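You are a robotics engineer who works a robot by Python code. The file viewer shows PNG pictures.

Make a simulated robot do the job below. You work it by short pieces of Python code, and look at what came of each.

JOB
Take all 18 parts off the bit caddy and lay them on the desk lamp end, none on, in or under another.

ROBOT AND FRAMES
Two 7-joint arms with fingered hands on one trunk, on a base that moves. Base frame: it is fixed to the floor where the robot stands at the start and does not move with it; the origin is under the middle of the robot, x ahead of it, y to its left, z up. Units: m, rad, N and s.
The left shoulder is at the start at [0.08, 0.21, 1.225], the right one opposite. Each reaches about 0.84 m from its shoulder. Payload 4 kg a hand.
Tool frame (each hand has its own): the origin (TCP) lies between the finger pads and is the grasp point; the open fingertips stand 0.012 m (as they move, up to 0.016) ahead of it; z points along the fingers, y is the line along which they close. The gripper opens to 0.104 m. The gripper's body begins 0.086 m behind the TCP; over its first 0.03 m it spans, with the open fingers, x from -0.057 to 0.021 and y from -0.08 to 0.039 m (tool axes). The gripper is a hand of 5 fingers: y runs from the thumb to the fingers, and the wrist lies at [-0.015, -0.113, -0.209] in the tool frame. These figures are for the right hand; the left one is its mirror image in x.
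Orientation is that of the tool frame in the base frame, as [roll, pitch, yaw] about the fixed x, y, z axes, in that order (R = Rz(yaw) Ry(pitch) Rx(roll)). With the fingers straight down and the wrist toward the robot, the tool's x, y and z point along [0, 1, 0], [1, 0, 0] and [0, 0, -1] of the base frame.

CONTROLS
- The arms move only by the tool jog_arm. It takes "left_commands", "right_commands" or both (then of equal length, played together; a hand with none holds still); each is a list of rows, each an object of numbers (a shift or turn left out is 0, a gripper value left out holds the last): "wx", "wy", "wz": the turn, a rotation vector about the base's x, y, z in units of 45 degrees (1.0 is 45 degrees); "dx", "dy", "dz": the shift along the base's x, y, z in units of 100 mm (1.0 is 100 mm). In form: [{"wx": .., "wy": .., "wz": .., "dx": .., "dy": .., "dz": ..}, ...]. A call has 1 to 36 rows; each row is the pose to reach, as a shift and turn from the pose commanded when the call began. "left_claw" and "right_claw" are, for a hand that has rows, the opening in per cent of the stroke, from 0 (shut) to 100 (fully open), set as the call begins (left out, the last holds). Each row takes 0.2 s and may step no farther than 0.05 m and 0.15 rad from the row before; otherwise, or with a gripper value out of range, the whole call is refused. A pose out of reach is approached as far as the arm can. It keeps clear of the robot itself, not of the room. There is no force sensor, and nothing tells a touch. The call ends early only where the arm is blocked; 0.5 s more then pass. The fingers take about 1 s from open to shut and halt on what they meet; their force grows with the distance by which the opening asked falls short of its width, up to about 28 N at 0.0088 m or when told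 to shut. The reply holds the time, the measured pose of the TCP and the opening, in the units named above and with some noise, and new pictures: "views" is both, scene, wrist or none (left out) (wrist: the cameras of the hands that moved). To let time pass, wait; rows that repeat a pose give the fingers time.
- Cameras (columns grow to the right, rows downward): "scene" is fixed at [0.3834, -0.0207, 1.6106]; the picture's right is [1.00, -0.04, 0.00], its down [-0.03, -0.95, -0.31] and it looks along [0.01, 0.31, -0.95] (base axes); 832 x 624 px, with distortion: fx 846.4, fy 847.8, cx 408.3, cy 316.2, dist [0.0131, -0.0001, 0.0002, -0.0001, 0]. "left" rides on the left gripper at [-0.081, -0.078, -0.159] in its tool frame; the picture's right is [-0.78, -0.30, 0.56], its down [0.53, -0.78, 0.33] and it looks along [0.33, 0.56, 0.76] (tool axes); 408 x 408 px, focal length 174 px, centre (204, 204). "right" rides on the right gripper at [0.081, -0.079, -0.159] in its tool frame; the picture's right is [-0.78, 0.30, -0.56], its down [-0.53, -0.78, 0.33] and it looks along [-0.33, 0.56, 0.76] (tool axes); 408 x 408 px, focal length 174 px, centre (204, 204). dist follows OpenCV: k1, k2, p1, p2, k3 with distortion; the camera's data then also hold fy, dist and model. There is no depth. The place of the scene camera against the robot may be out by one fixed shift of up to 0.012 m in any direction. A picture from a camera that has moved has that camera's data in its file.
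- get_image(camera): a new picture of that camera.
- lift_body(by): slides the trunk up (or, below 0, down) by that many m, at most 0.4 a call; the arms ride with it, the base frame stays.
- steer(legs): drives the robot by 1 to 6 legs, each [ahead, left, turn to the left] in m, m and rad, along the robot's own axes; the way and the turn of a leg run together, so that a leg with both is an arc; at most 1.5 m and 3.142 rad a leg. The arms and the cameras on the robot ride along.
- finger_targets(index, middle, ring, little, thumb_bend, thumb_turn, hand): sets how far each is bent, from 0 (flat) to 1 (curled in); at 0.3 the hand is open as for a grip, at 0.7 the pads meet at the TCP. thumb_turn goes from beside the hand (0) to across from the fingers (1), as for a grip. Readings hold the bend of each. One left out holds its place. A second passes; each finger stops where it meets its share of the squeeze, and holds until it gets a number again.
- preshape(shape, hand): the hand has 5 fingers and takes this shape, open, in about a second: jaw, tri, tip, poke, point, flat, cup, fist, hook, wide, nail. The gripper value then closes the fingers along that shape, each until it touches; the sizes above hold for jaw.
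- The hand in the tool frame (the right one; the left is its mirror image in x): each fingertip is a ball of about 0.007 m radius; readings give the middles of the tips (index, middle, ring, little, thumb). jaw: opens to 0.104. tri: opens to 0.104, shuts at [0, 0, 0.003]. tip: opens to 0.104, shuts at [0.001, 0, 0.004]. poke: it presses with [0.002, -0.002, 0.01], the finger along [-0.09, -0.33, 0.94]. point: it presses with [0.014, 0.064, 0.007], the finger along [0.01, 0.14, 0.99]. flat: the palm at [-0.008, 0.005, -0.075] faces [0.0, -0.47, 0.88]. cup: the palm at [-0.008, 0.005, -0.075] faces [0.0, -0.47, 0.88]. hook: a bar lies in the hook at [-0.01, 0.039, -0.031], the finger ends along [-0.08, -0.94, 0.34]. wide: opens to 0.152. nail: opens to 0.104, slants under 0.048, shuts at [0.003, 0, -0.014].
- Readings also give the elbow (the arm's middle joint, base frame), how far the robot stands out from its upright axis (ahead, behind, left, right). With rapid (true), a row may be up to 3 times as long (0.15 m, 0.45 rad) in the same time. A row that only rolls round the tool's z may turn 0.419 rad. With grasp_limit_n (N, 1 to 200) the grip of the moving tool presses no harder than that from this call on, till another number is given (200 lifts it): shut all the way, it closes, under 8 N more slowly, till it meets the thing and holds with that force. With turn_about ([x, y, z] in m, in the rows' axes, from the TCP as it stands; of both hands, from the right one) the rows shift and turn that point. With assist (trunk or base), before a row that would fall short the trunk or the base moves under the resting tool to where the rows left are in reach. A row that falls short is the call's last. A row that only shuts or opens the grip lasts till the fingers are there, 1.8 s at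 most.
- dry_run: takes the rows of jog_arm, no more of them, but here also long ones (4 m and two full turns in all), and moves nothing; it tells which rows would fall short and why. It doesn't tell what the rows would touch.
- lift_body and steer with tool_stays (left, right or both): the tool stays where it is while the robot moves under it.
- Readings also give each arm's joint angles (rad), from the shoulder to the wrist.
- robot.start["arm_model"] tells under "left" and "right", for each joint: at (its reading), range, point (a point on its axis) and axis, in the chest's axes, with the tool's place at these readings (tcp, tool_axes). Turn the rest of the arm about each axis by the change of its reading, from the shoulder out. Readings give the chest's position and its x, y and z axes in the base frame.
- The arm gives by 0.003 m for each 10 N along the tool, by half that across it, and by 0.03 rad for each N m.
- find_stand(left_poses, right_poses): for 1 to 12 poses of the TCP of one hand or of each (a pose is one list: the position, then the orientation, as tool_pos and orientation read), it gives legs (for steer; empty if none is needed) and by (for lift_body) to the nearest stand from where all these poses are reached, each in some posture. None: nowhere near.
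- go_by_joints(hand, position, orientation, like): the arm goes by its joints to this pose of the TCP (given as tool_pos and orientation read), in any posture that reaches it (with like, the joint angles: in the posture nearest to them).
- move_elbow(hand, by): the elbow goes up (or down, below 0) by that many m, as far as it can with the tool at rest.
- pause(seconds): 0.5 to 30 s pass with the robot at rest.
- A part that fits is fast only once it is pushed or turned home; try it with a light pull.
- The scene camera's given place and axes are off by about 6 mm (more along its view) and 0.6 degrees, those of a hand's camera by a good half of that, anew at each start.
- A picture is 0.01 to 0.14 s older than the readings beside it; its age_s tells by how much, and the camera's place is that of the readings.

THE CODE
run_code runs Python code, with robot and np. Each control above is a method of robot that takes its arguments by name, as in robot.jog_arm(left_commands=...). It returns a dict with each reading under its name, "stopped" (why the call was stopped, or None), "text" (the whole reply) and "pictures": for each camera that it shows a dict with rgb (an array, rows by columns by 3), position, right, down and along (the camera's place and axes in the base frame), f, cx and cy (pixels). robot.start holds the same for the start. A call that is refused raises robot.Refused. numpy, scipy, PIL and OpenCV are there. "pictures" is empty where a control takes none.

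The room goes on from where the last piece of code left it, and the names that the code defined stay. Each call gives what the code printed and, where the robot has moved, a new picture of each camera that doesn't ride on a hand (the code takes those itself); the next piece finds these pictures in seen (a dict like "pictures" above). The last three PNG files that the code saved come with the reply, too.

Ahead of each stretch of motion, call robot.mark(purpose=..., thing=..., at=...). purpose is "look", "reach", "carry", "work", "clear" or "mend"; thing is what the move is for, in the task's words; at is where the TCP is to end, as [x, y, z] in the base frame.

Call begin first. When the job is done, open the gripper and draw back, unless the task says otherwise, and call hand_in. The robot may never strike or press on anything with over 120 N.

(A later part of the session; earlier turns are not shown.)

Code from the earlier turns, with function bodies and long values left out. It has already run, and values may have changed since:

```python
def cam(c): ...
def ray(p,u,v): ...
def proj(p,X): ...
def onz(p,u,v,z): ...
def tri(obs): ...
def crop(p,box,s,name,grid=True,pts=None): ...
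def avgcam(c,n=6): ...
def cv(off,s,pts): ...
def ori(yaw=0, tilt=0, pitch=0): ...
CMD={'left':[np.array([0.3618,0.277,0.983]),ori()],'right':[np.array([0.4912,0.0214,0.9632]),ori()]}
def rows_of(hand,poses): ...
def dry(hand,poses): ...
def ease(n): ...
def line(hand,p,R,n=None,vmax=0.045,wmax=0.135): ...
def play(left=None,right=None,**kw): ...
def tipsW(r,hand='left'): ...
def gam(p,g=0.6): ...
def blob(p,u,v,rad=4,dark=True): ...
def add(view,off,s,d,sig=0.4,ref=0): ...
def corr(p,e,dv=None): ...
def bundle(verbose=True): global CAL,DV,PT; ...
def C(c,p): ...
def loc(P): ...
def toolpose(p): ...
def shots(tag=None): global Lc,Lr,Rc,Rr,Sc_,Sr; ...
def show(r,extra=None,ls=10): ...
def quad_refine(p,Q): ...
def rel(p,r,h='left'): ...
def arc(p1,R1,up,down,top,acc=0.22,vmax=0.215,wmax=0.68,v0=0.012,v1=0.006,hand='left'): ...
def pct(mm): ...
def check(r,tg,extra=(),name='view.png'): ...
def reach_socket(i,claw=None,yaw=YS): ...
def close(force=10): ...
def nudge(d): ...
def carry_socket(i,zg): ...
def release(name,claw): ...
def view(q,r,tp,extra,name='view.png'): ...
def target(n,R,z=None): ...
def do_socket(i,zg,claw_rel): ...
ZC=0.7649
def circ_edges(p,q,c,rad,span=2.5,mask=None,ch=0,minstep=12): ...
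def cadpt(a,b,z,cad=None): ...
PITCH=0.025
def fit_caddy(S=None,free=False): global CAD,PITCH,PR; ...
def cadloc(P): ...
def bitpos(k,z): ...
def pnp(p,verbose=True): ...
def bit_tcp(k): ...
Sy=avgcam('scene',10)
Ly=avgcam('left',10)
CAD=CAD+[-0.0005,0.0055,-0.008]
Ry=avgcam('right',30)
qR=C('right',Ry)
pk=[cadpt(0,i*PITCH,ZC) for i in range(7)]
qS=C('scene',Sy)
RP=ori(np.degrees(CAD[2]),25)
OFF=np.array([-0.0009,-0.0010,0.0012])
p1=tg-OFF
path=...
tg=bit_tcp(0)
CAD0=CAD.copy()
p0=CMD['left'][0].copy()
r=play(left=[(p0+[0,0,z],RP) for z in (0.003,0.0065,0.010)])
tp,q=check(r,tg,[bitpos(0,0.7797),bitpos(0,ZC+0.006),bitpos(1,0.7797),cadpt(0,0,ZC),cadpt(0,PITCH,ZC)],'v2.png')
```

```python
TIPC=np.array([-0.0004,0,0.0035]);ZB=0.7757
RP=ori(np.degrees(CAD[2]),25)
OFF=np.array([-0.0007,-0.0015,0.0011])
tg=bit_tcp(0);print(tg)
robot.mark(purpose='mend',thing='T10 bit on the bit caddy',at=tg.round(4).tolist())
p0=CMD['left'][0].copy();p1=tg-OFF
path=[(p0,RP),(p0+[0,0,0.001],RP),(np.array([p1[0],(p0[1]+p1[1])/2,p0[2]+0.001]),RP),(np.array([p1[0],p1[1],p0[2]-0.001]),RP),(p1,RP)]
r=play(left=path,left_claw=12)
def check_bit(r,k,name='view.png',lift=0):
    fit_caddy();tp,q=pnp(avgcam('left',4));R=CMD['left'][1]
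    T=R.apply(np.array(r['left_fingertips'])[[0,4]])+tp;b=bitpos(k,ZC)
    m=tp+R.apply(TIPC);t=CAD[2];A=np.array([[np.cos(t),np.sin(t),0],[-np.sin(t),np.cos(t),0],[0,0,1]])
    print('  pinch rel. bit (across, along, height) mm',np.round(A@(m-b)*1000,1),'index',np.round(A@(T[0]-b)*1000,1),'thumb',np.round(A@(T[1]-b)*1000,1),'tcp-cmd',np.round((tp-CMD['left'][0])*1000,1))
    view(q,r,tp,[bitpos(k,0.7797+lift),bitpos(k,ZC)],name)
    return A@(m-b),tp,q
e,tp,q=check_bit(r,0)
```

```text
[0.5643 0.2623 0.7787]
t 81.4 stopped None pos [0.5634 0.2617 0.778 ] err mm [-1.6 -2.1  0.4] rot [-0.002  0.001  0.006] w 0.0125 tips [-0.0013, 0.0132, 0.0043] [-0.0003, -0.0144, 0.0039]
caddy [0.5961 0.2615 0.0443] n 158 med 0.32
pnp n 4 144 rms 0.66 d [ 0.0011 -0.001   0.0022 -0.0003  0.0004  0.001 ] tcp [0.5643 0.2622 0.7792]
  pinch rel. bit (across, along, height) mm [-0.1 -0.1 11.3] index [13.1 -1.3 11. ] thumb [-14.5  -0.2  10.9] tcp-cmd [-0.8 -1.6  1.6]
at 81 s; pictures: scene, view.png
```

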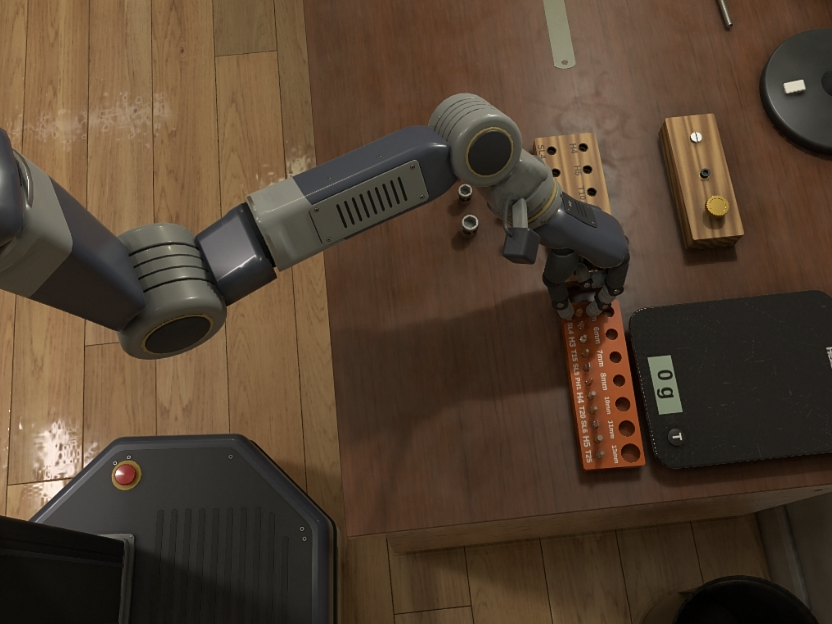

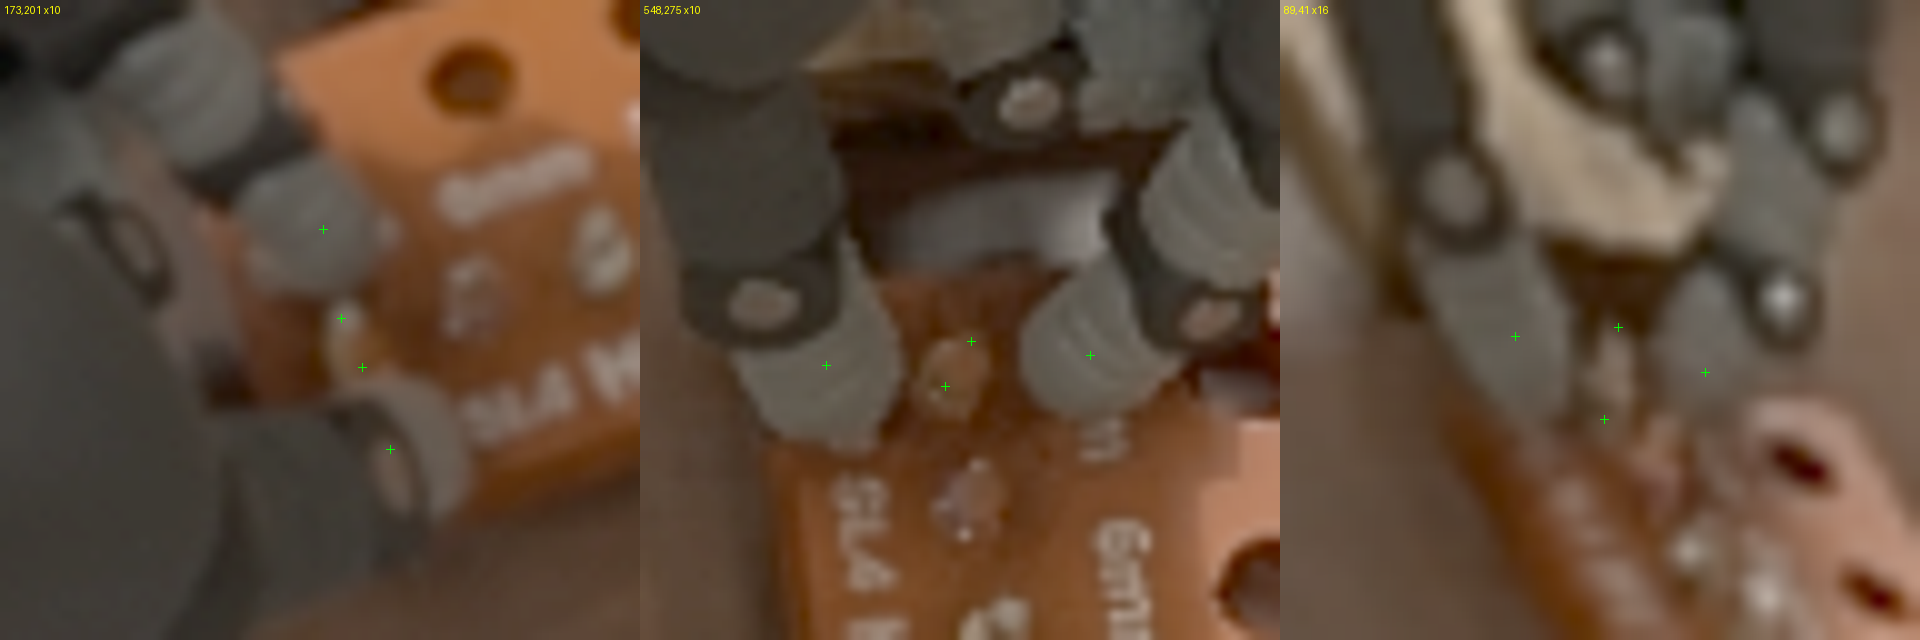

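```python
r=nudge([0.0002,0.0010,-0.0004])
e,tp,q=check_bit(r,0,'v1.png')
r=play(left=[tuple(CMD['left'])],left_claw=1,grasp_limit_n=4)
e,tp,q=check_bit(r,0,'v2.png');print(r['left_bend'])
```

```text
t 81.9 stopped None pos [0.5644 0.2628 0.7788] err mm [-0.8 -2.   1.6] rot [-0.002  0.001  0.006] w 0.0125 tips [-0.0013, 0.0132, 0.0043] [-0.0003, -0.0151, 0.0025]
caddy [0.5961 0.2615 0.0444] n 163 med 0.37
pnp n 4 144 rms 0.65 d [ 0.0007 -0.0018  0.0009 -0.0004  0.001   0.0012] tcp [0.5639 0.2636 0.7784]
  pinch rel. bit (across, along, height) mm [-0.3  1.3 10.5] index [12.9  0.2 10.1] thumb [-15.4   1.8  11.3] tcp-cmd [-1.3 -1.2  1.2]
t 83.2 stopped None pos [0.5641 0.2639 0.779 ] err mm [-1.1 -0.9  1.8] rot [-0.002 -0.     0.006] w 0.0 tips [-0.0006, 0.0071, 0.0038] [0.0003, -0.0071, 0.0033]
caddy [0.5961 0.2615 0.0445] n 166 med 0.32
pnp n 4 144 rms 0.67 d [ 0.0013 -0.0007  0.0017 -0.0001  0.0005  0.0007] tcp [0.5642 0.264  0.7794]
  pinch rel. bit (across, along, height) mm [-0.   1.7 11.5] index [ 7.1  1.3 11.3] thumb [-7.1  2.4 11.3] tcp-cmd [-1.  -0.8  2.2]
[0.68, 0.96, 0.98, 0.99, 0.7, 1.0]
at 83 s; pictures: scene, v1.png, v2.png
```

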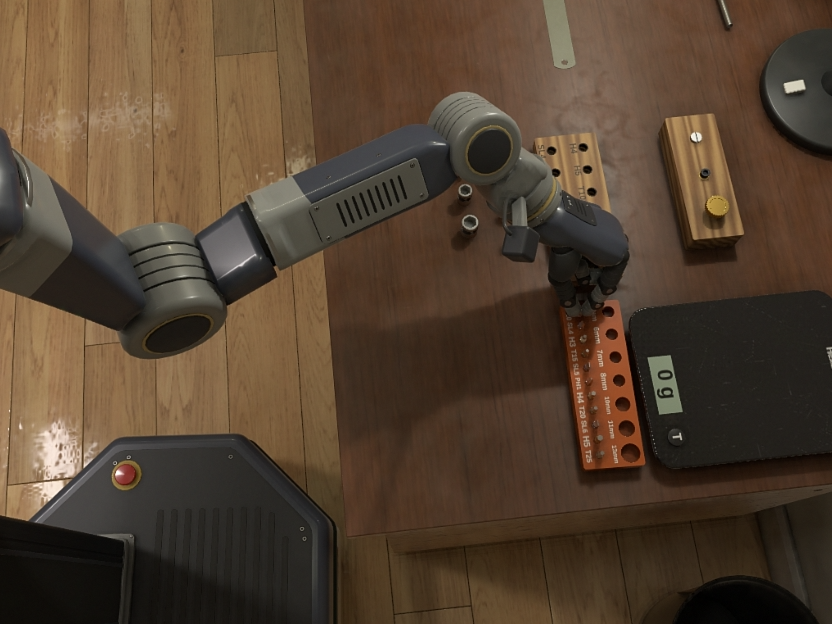

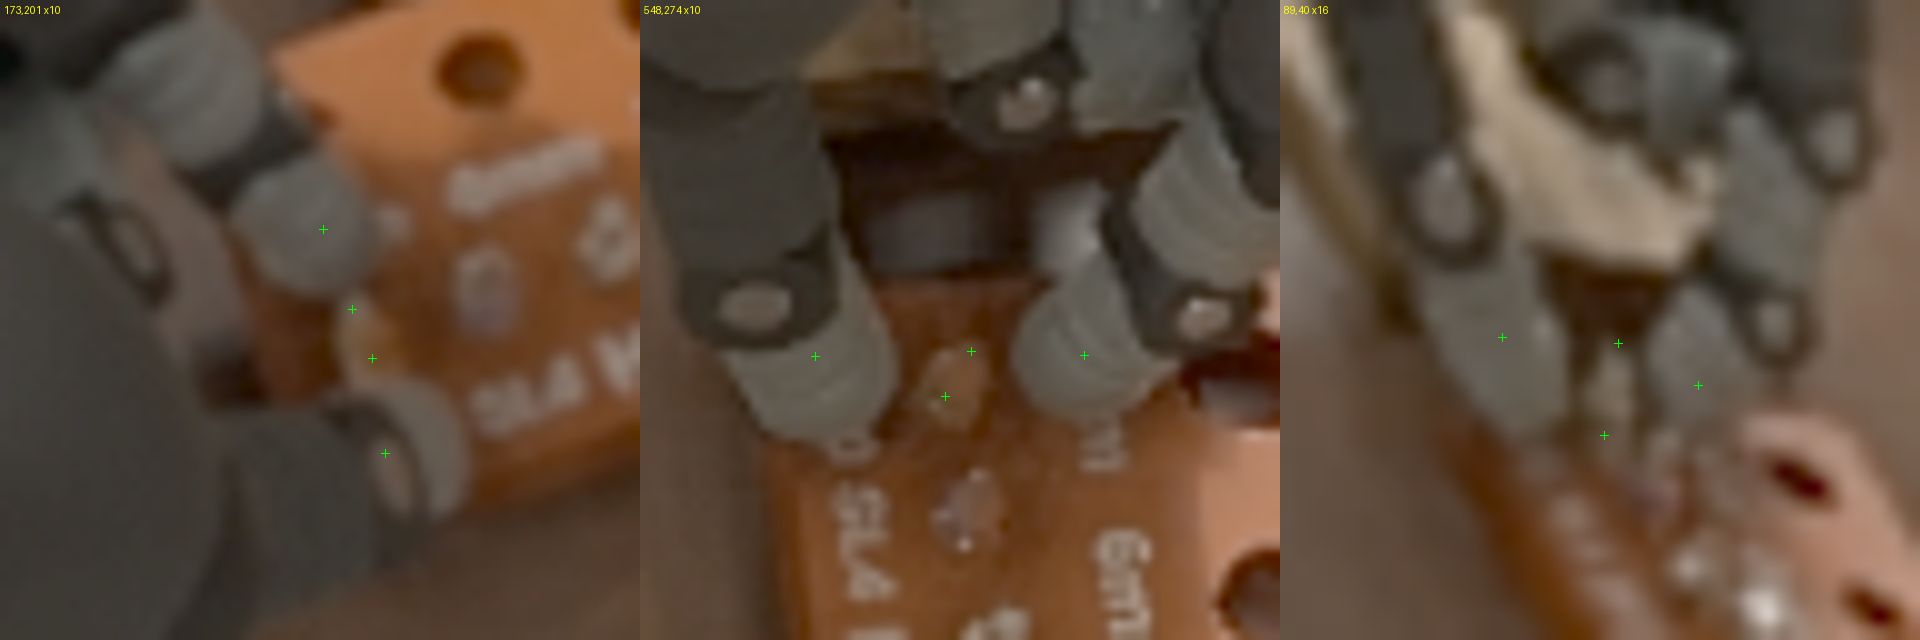

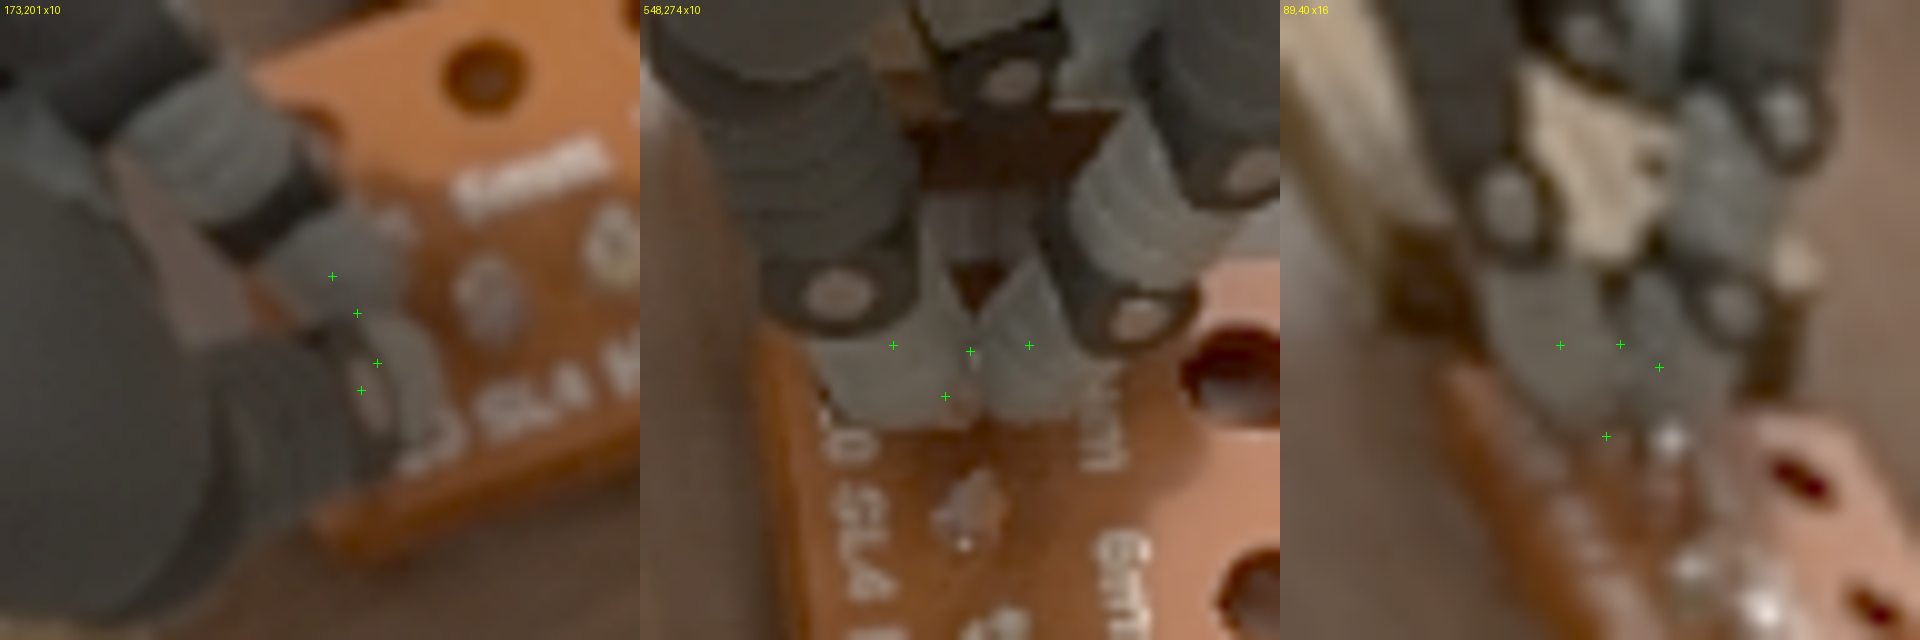

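```python
CAD0=CAD.copy();p0=CMD['left'][0].copy()
robot.mark(purpose='work',thing='T10 bit',at=(p0+[0,0,0.008]).round(4).tolist())
r=play(left=[(p0+[0,0,z],RP) for z in (0.002,0.005,0.008)])
e,tp,q=check_bit(r,0,lift=0.005);print(CAD-CAD0)
Ry=avgcam('right',20);qR=C('right',Ry)
crop(gam(qR),(92,44,132,84),24,'r.png',pts=proj(qR,[cadpt(0,i*PITCH,ZC) for i in range(3)]+[bitpos(0,z) for z in (ZC,0.7797)]))
```

```text
t 84.3 stopped None pos [0.565  0.2632 0.7853] err mm [-0.2 -1.6  0.1] rot [0.002 0.002 0.004] w 0.0 tips [-0.0022, 0.0039, 0.0042] [-0.0001, -0.003, 0.0024]
caddy [0.5961 0.256  0.054 ] n 68 med 2.88
pnp n 4 143 rms 0.75 d [ 0.0012 -0.0007  0.0004 -0.0004  0.0022 -0.0002] tcp [0.5657 0.2636 0.7866]
  pinch rel. bit (across, along, height) mm [ 1.7  7.  18.7] index [ 5.6  5.  18.8] thumb [-1.3  7.8 19.5] tcp-cmd [ 0.5 -1.2  1.4]
[ 0.     -0.0055  0.0095]
at 84 s; pictures: scene, view.png, r.png
```

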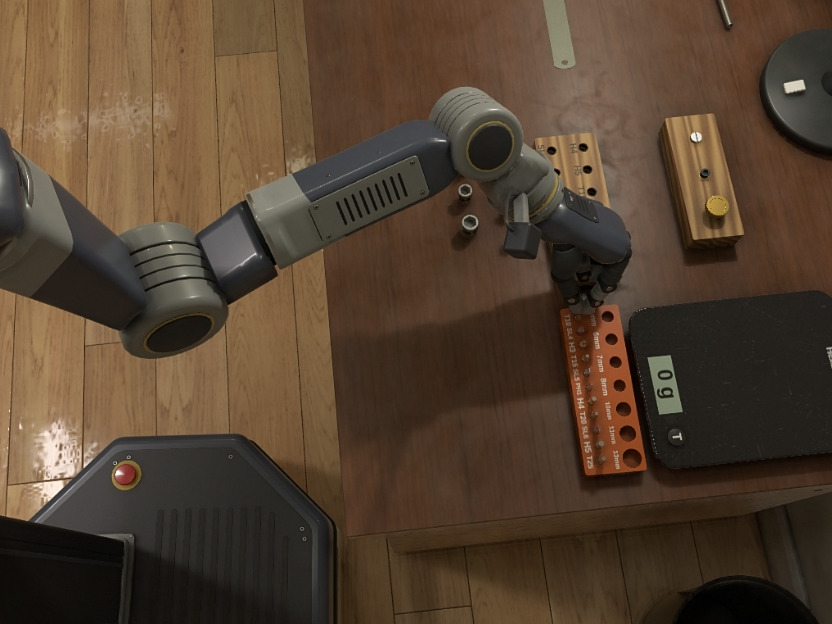

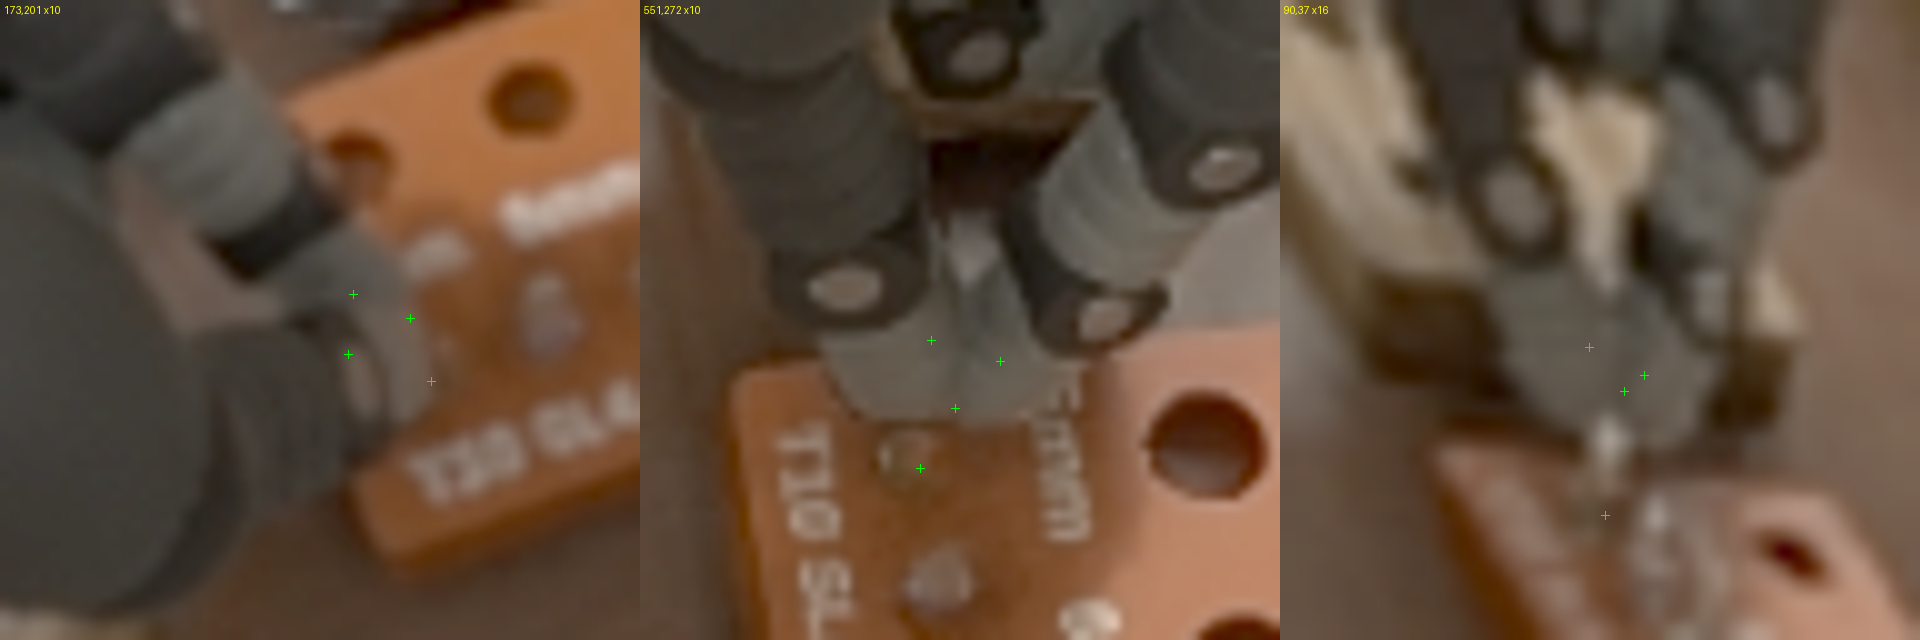

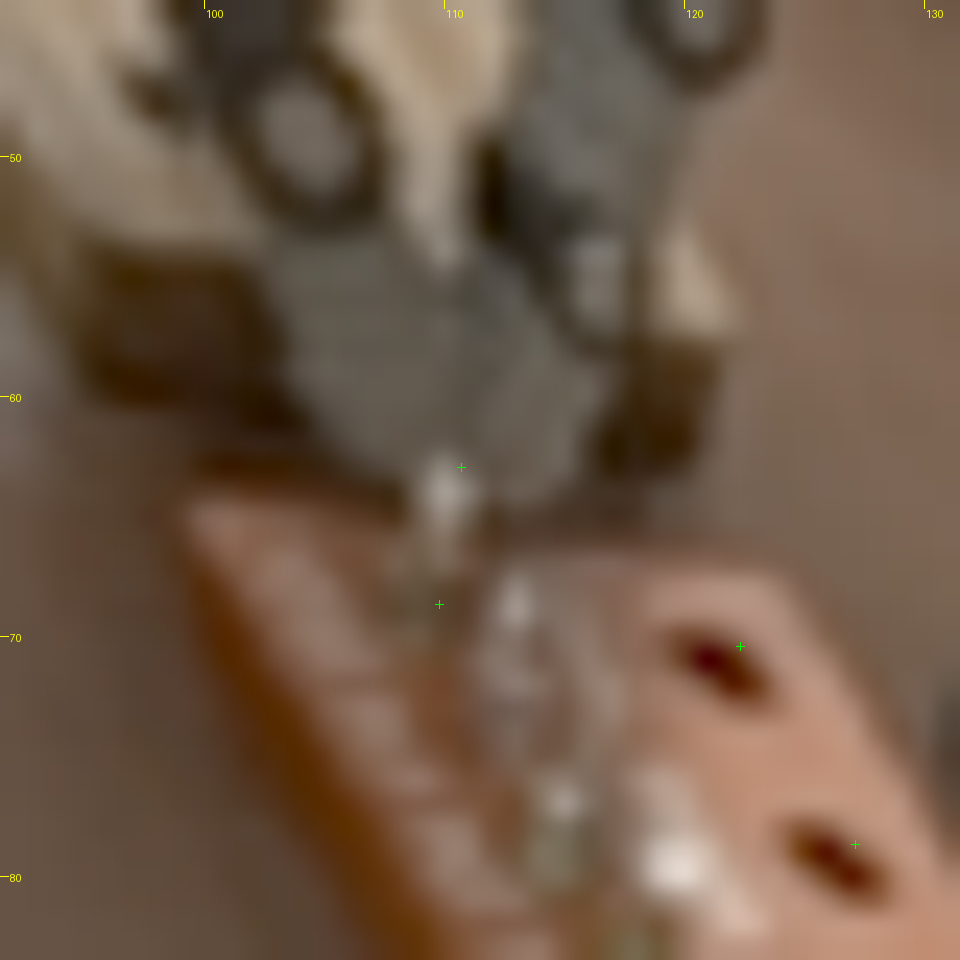

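```python
fit_caddy();fit_caddy()
b=bitpos(0,0.806)
robot.mark(purpose='mend',thing='T10 bit on the bit caddy',at=b.round(4).tolist())
p0=CMD['left'][0].copy()
r=play(left=line('left',p0+[0,0,0.024],RP,n=3))
r=robot.preshape(shape='nail',hand='left');print(r['left_fingertips'],r['left_width'],r['left_bend'])
r=play(left=line('left',b-OFF+[0,0.002,0],RP,n=5),left_claw=14);print(r['left_fingertips'],r['left_bend'])
Sy=avgcam('scene',10);Ry=avgcam('right',20);Ly=avgcam('left',10)
tp,q=pnp(Ly);T=RP.apply(np.array(r['left_fingertips'])[[0,4]])+tp
crop(gam(Sy),(545,255,635,335),12,'s.png',pts=proj(C('scene',Sy),T))
crop(gam(Ry),(85,15,145,75),16,'r.png',pts=proj(C('right',Ry),T))
crop(gam(Ly),(160,190,240,280),11,'l.png',pts=proj(q,T))
```

```text
caddy [0.5949 0.2561 0.058 ] n 168 med 0.35
caddy [0.5949 0.2562 0.0579] n 168 med 0.33
t 85.4 stopped None pos [0.5633 0.2621 0.8107] err mm [-1.9 -2.7  1.5] rot [0.002 0.002 0.004] w 0.0 tips [-0.0015, 0.0045, 0.0025] [0.0, -0.0044, 0.0024]
[[-0.0003, 0.0564, 0.0032], [0.0095, -0.0036, -0.0483], [0.0242, -0.0041, -0.0574], [0.0357, -0.0083, -0.0639], [-0.0014, -0.0573, 0.002]] 0.0924 [0.33, 0.94, 0.96, 0.98, 0.33, 0.99]
t 87.9 stopped None pos [0.563  0.255  0.8061] err mm [-0.9 -3.2  1.2] rot [0.    0.004 0.005] w 0.0205 tips [-0.0034, 0.0162, -0.014] [-0.0027, -0.018, -0.0149]
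[[-0.0034, 0.0162, -0.014], [0.0081, -0.0036, -0.0478], [0.0251, -0.0074, -0.0555], [0.0355, -0.0074, -0.0621], [-0.0027, -0.018, -0.0149]] [0.72, 0.93, 0.95, 0.96, 0.5, 1.0]
pnp n 4 144 rms 0.71 d [ 0.0003 -0.0008  0.0001 -0.0002  0.0007  0.0019] tcp [0.5624 0.2564 0.8068]
at 88 s; pictures: scene, s.png, r.png, l.png
```

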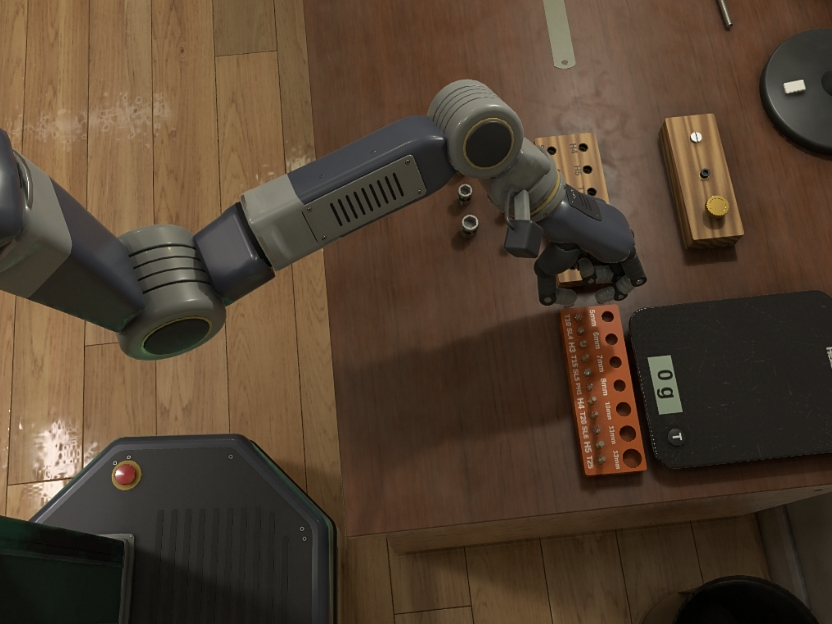

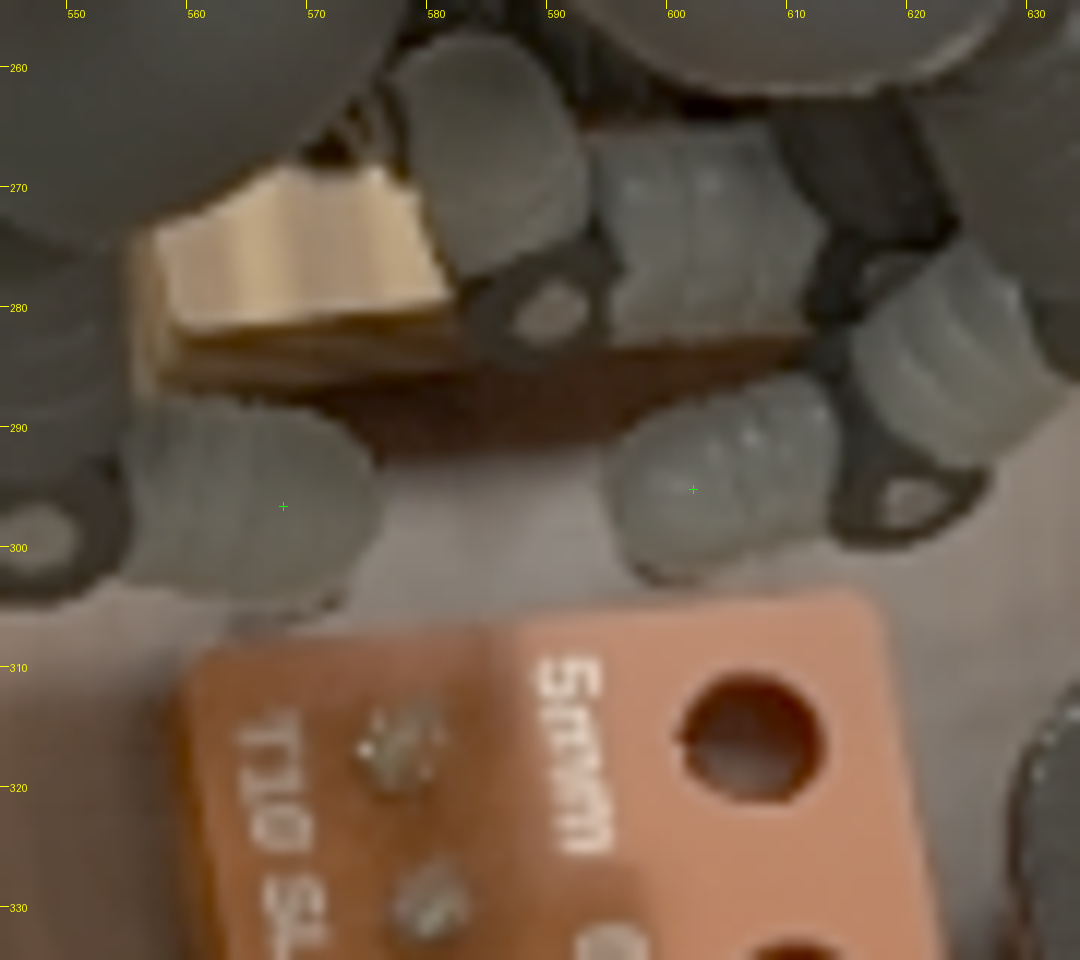

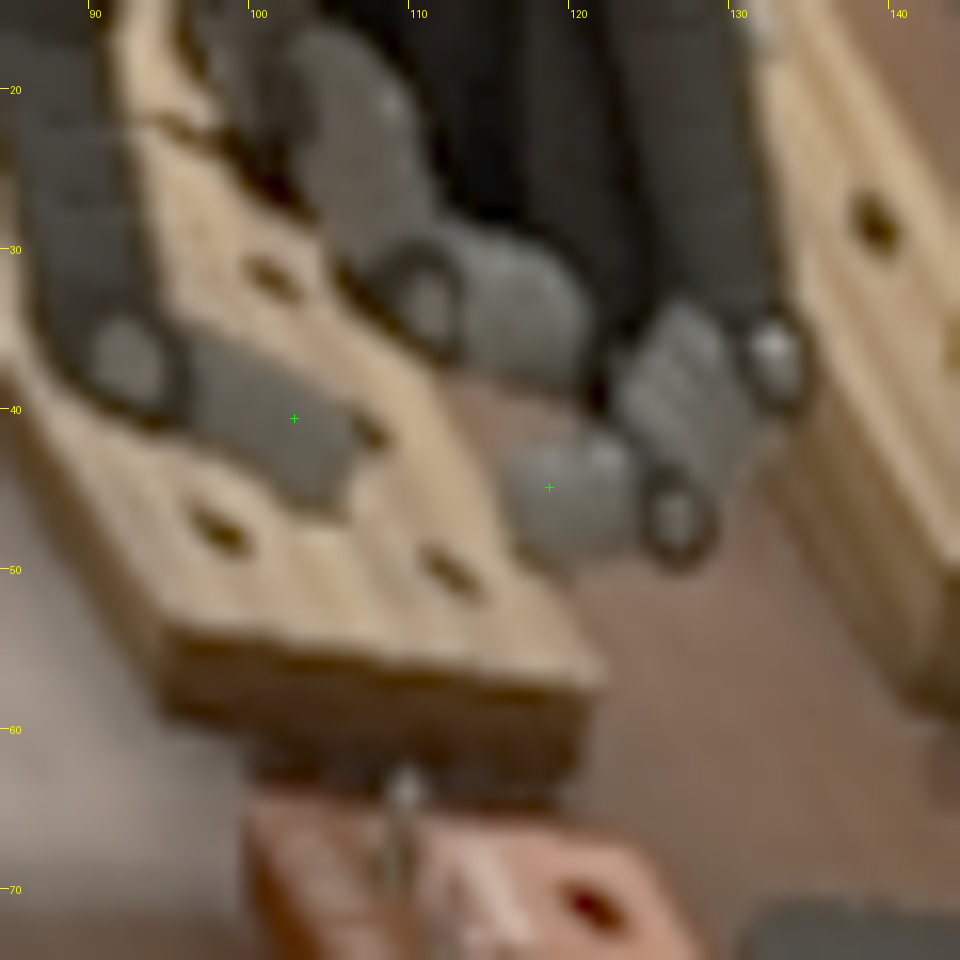

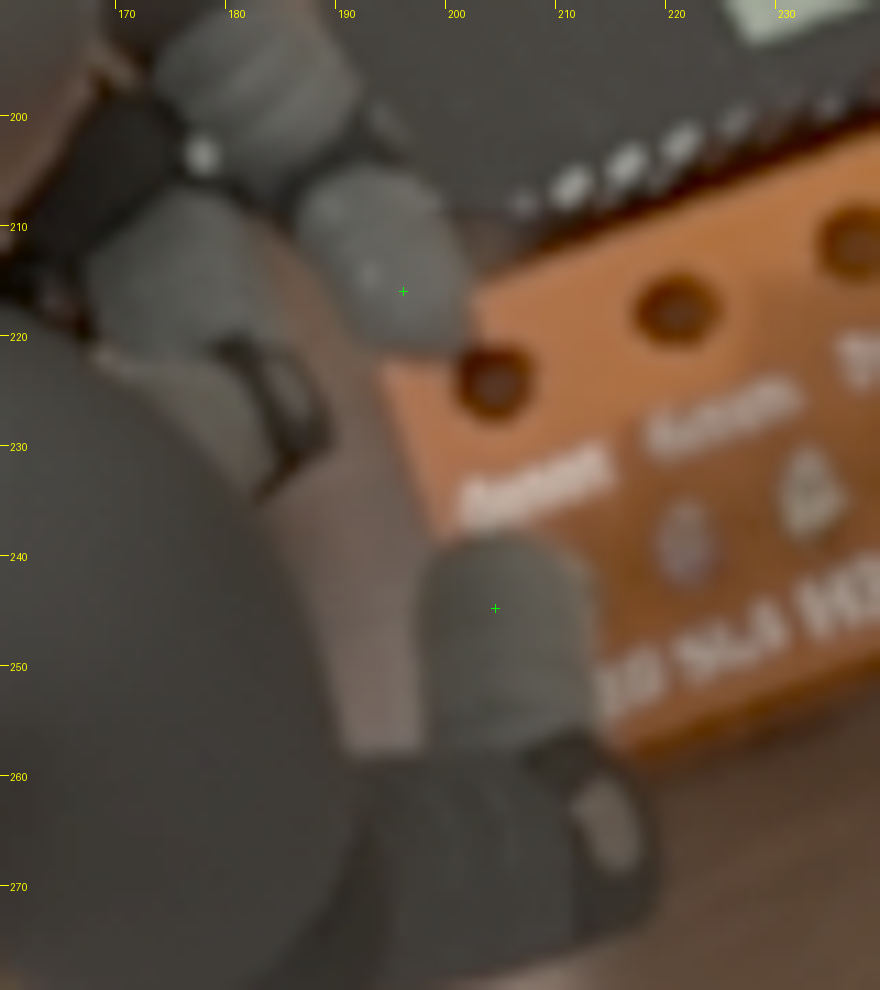

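```python
TIPC=np.array([-0.003,0,-0.0143]);ZB=ZC+0.0108
RP=ori(np.degrees(CAD[2]),0)
OFF=np.array([-0.0004,-0.0012,0.0011])
tg=bit_tcp(0);print(tg)
robot.mark(purpose='mend',thing='T10 bit on the bit caddy',at=tg.round(4).tolist())
p1=tg-OFF
path=line('left',p1+[0,0,0.016],RP,n=5)+[(p1+[0,0,z],RP) for z in (0.008,0.003,0)]
r=play(left=path)
e,tp,q=check_bit(r,0)
```

```text
[0.5631 0.2577 0.7614]
t 89.9 stopped None pos [0.5625 0.2566 0.7602] err mm [-1.  -2.3 -0.1] rot [-0.001 -0.003 -0.001] w 0.0147 tips [-0.0034, 0.0148, -0.0131] [-0.0021, -0.0164, -0.015]
caddy [0.5949 0.2561 0.0577] n 151 med 0.39
pnp n 4 144 rms 0.61 d [ 0.0002 -0.0013  0.0007  0.      0.0012  0.0002] tcp [0.5627 0.2575 0.7618]
  pinch rel. bit (across, along, height) mm [-0.4 -0.2 11.2] index [14.4 -0.6 10. ] thumb [-16.8   0.7  11.9] tcp-cmd [-0.8 -1.4  1.5]
at 90 s; pictures: scene, view.png
```

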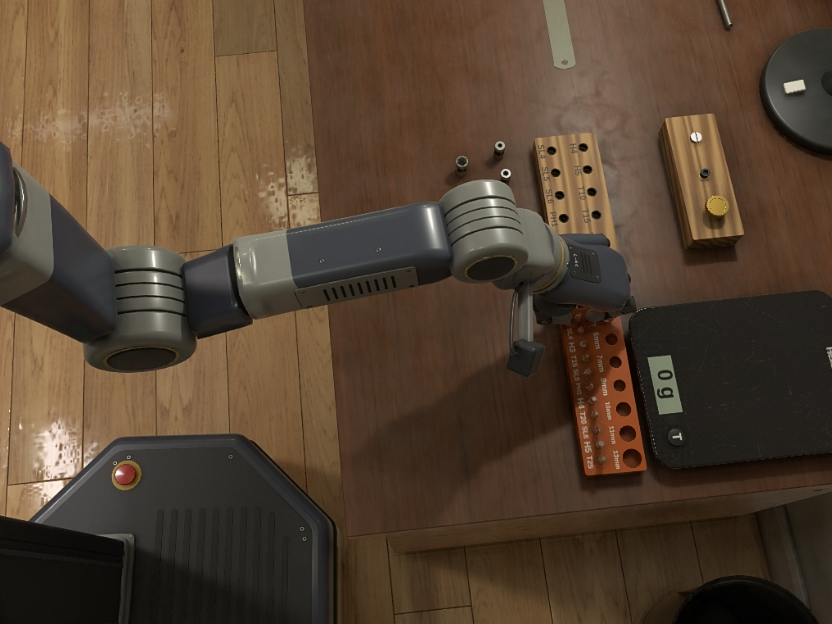

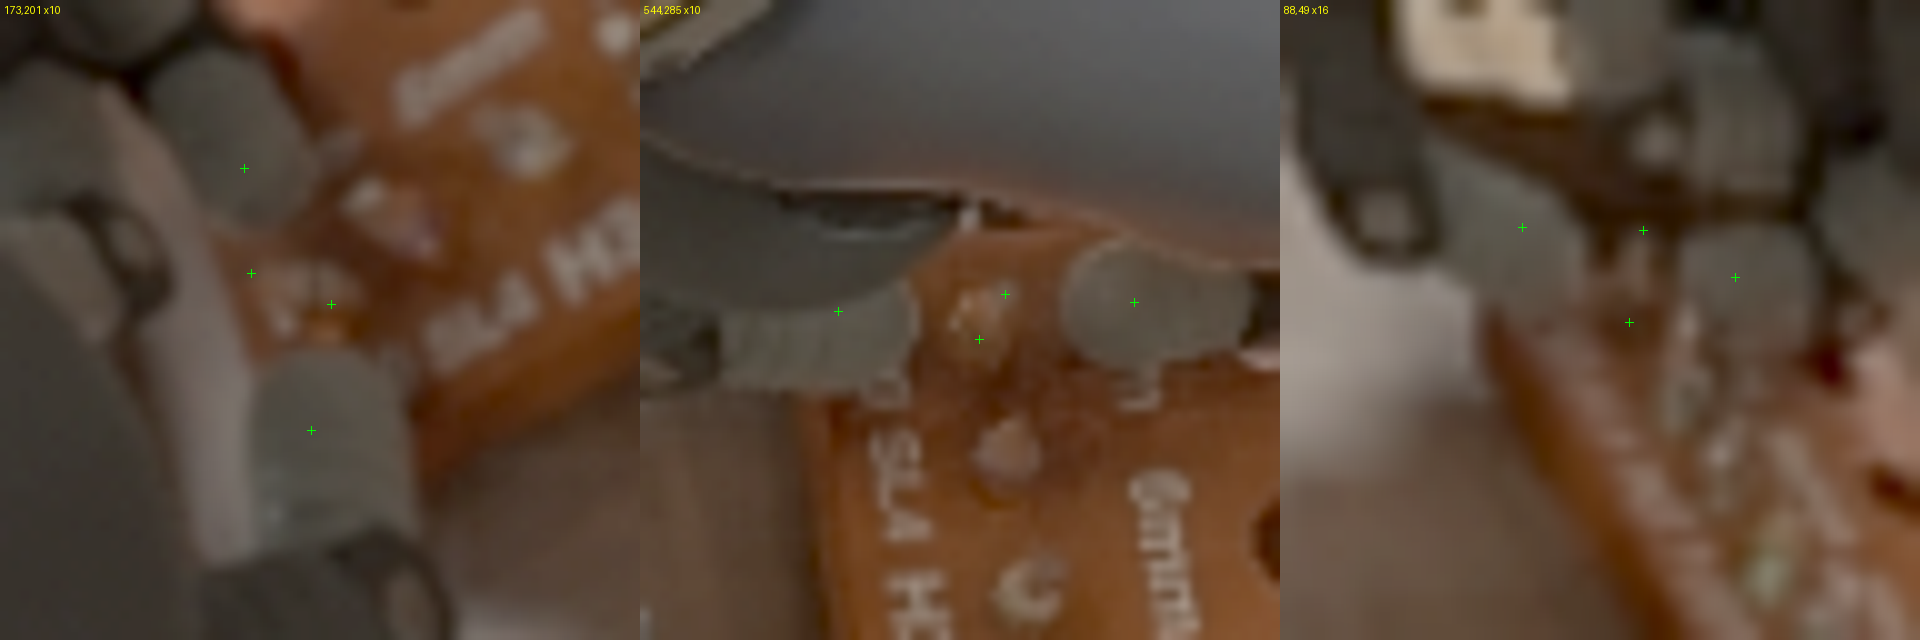

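```python
CAD0=CAD.copy()
r=close(5)
e,tp,q=check_bit(r,0);print(CAD-CAD0,r['left_bend'])
```

```text
t 91.4 stopped None pos [0.5628 0.2567 0.7605] err mm [-0.7 -2.2  0.2] rot [-0.001 -0.003 -0.001] w 0.0014 tips [-0.0042, 0.0057, -0.013] [-0.0033, -0.0111, -0.0151]
caddy [0.5919 0.2564 0.0753] n 151 med 0.36
pnp n 4 144 rms 0.67 d [ 0.0001 -0.0013  0.0007 -0.0002  0.0011  0.0001] tcp [0.5629 0.2575 0.762 ]
  pinch rel. bit (across, along, height) mm [ 2.8 -0.  11.4] index [ 8.5 -1.3 10.1] thumb [-8.3 -0.1 12.2] tcp-cmd [-0.6 -1.3  1.7]
[-0.003   0.0002  0.0176] [0.76, 0.96, 0.98, 0.99, 0.5, 1.0]
at 91 s; pictures: scene, view.png
```

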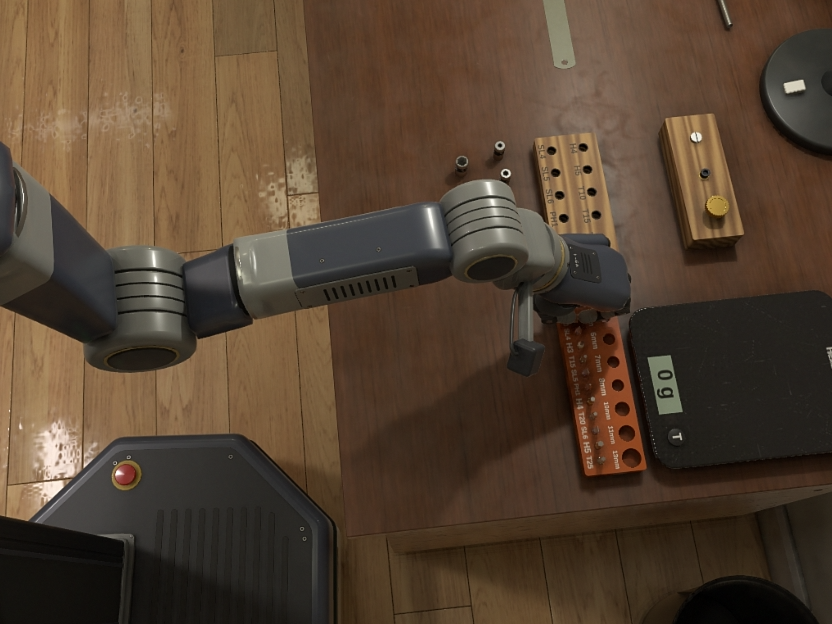

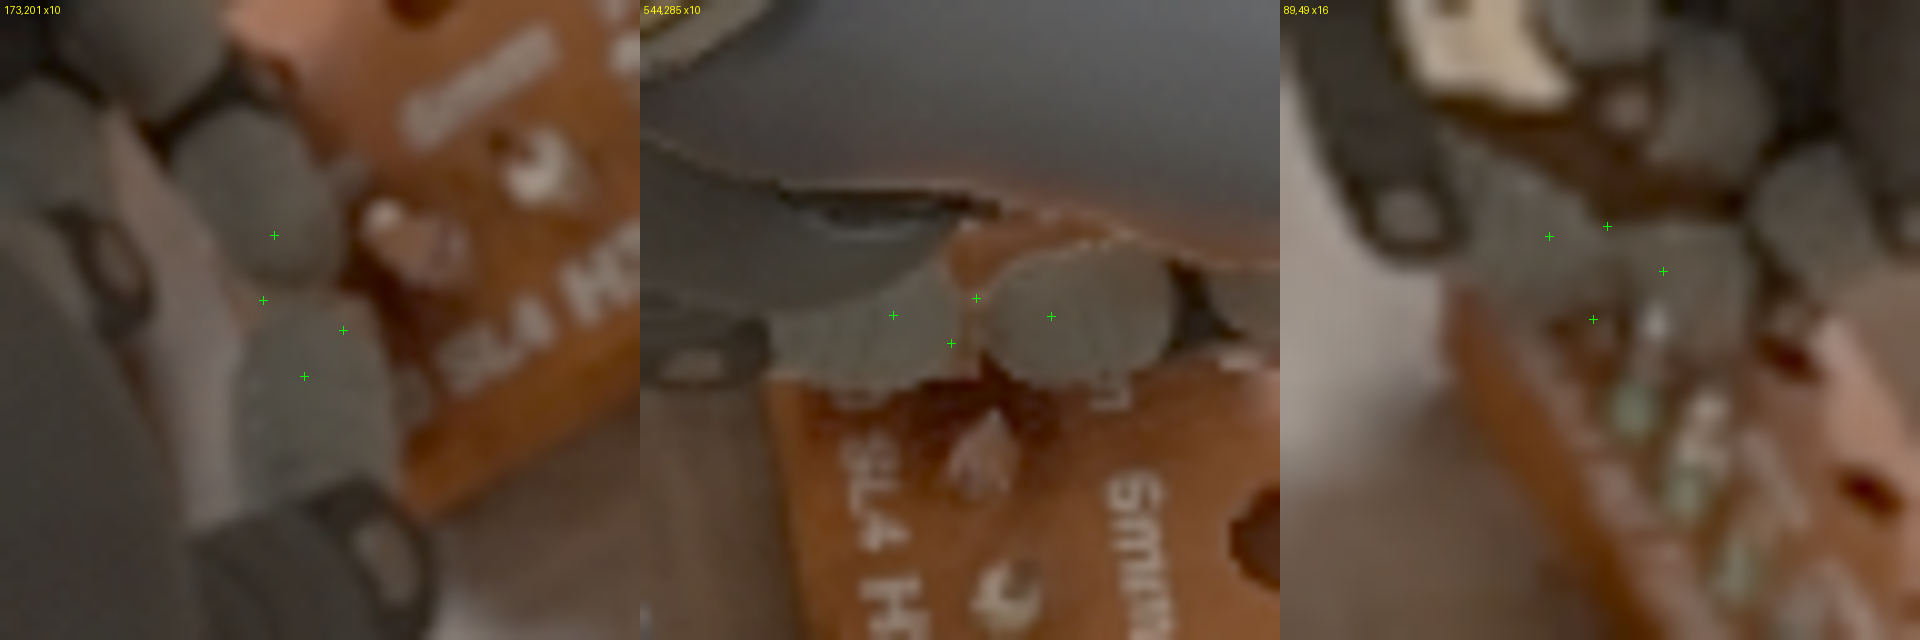

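```python
CAD0=CAD.copy();p0=CMD['left'][0].copy()
robot.mark(purpose='work',thing='T10 bit',at=(p0+[0,0,0.009]).round(4).tolist())
r=play(left=[(p0+[0,0,z],RP) for z in (0.002,0.0055,0.009)])
e,tp,q=check_bit(r,0,lift=0.008);print(CAD-CAD0)
Ry=avgcam('right',20);qR=C('right',Ry)
crop(gam(qR),(88,44,168,134),12,'r.png',pts=proj(qR,[cadpt(0,i*PITCH,ZC) for i in range(7)]+[bitpos(0,z) for z in (ZC,0.7797)]))
```

```text
t 92.4 stopped None pos [0.563  0.2567 0.7708] err mm [-0.5 -2.2  1.5] rot [-0.001 -0.003 -0.001] w 0.0014 tips [-0.0042, 0.0057, -0.013] [-0.003, -0.0115, -0.0158]
caddy [0.5917 0.2564 0.0766] n 160 med 0.32
pnp n 4 144 rms 0.65 d [ 0.0003 -0.0009  0.0003 -0.0009  0.0015  0.0008] tcp [0.5632 0.2578 0.7708]
  pinch rel. bit (across, along, height) mm [ 3.3  0.2 20.2] index [ 9.  -1.1 18.9] thumb [-8.2  0.5 21.7] tcp-cmd [-0.3 -1.1  1.5]
[-0.0002  0.      0.0013]
at 92 s; pictures: scene, view.png, r.png
```

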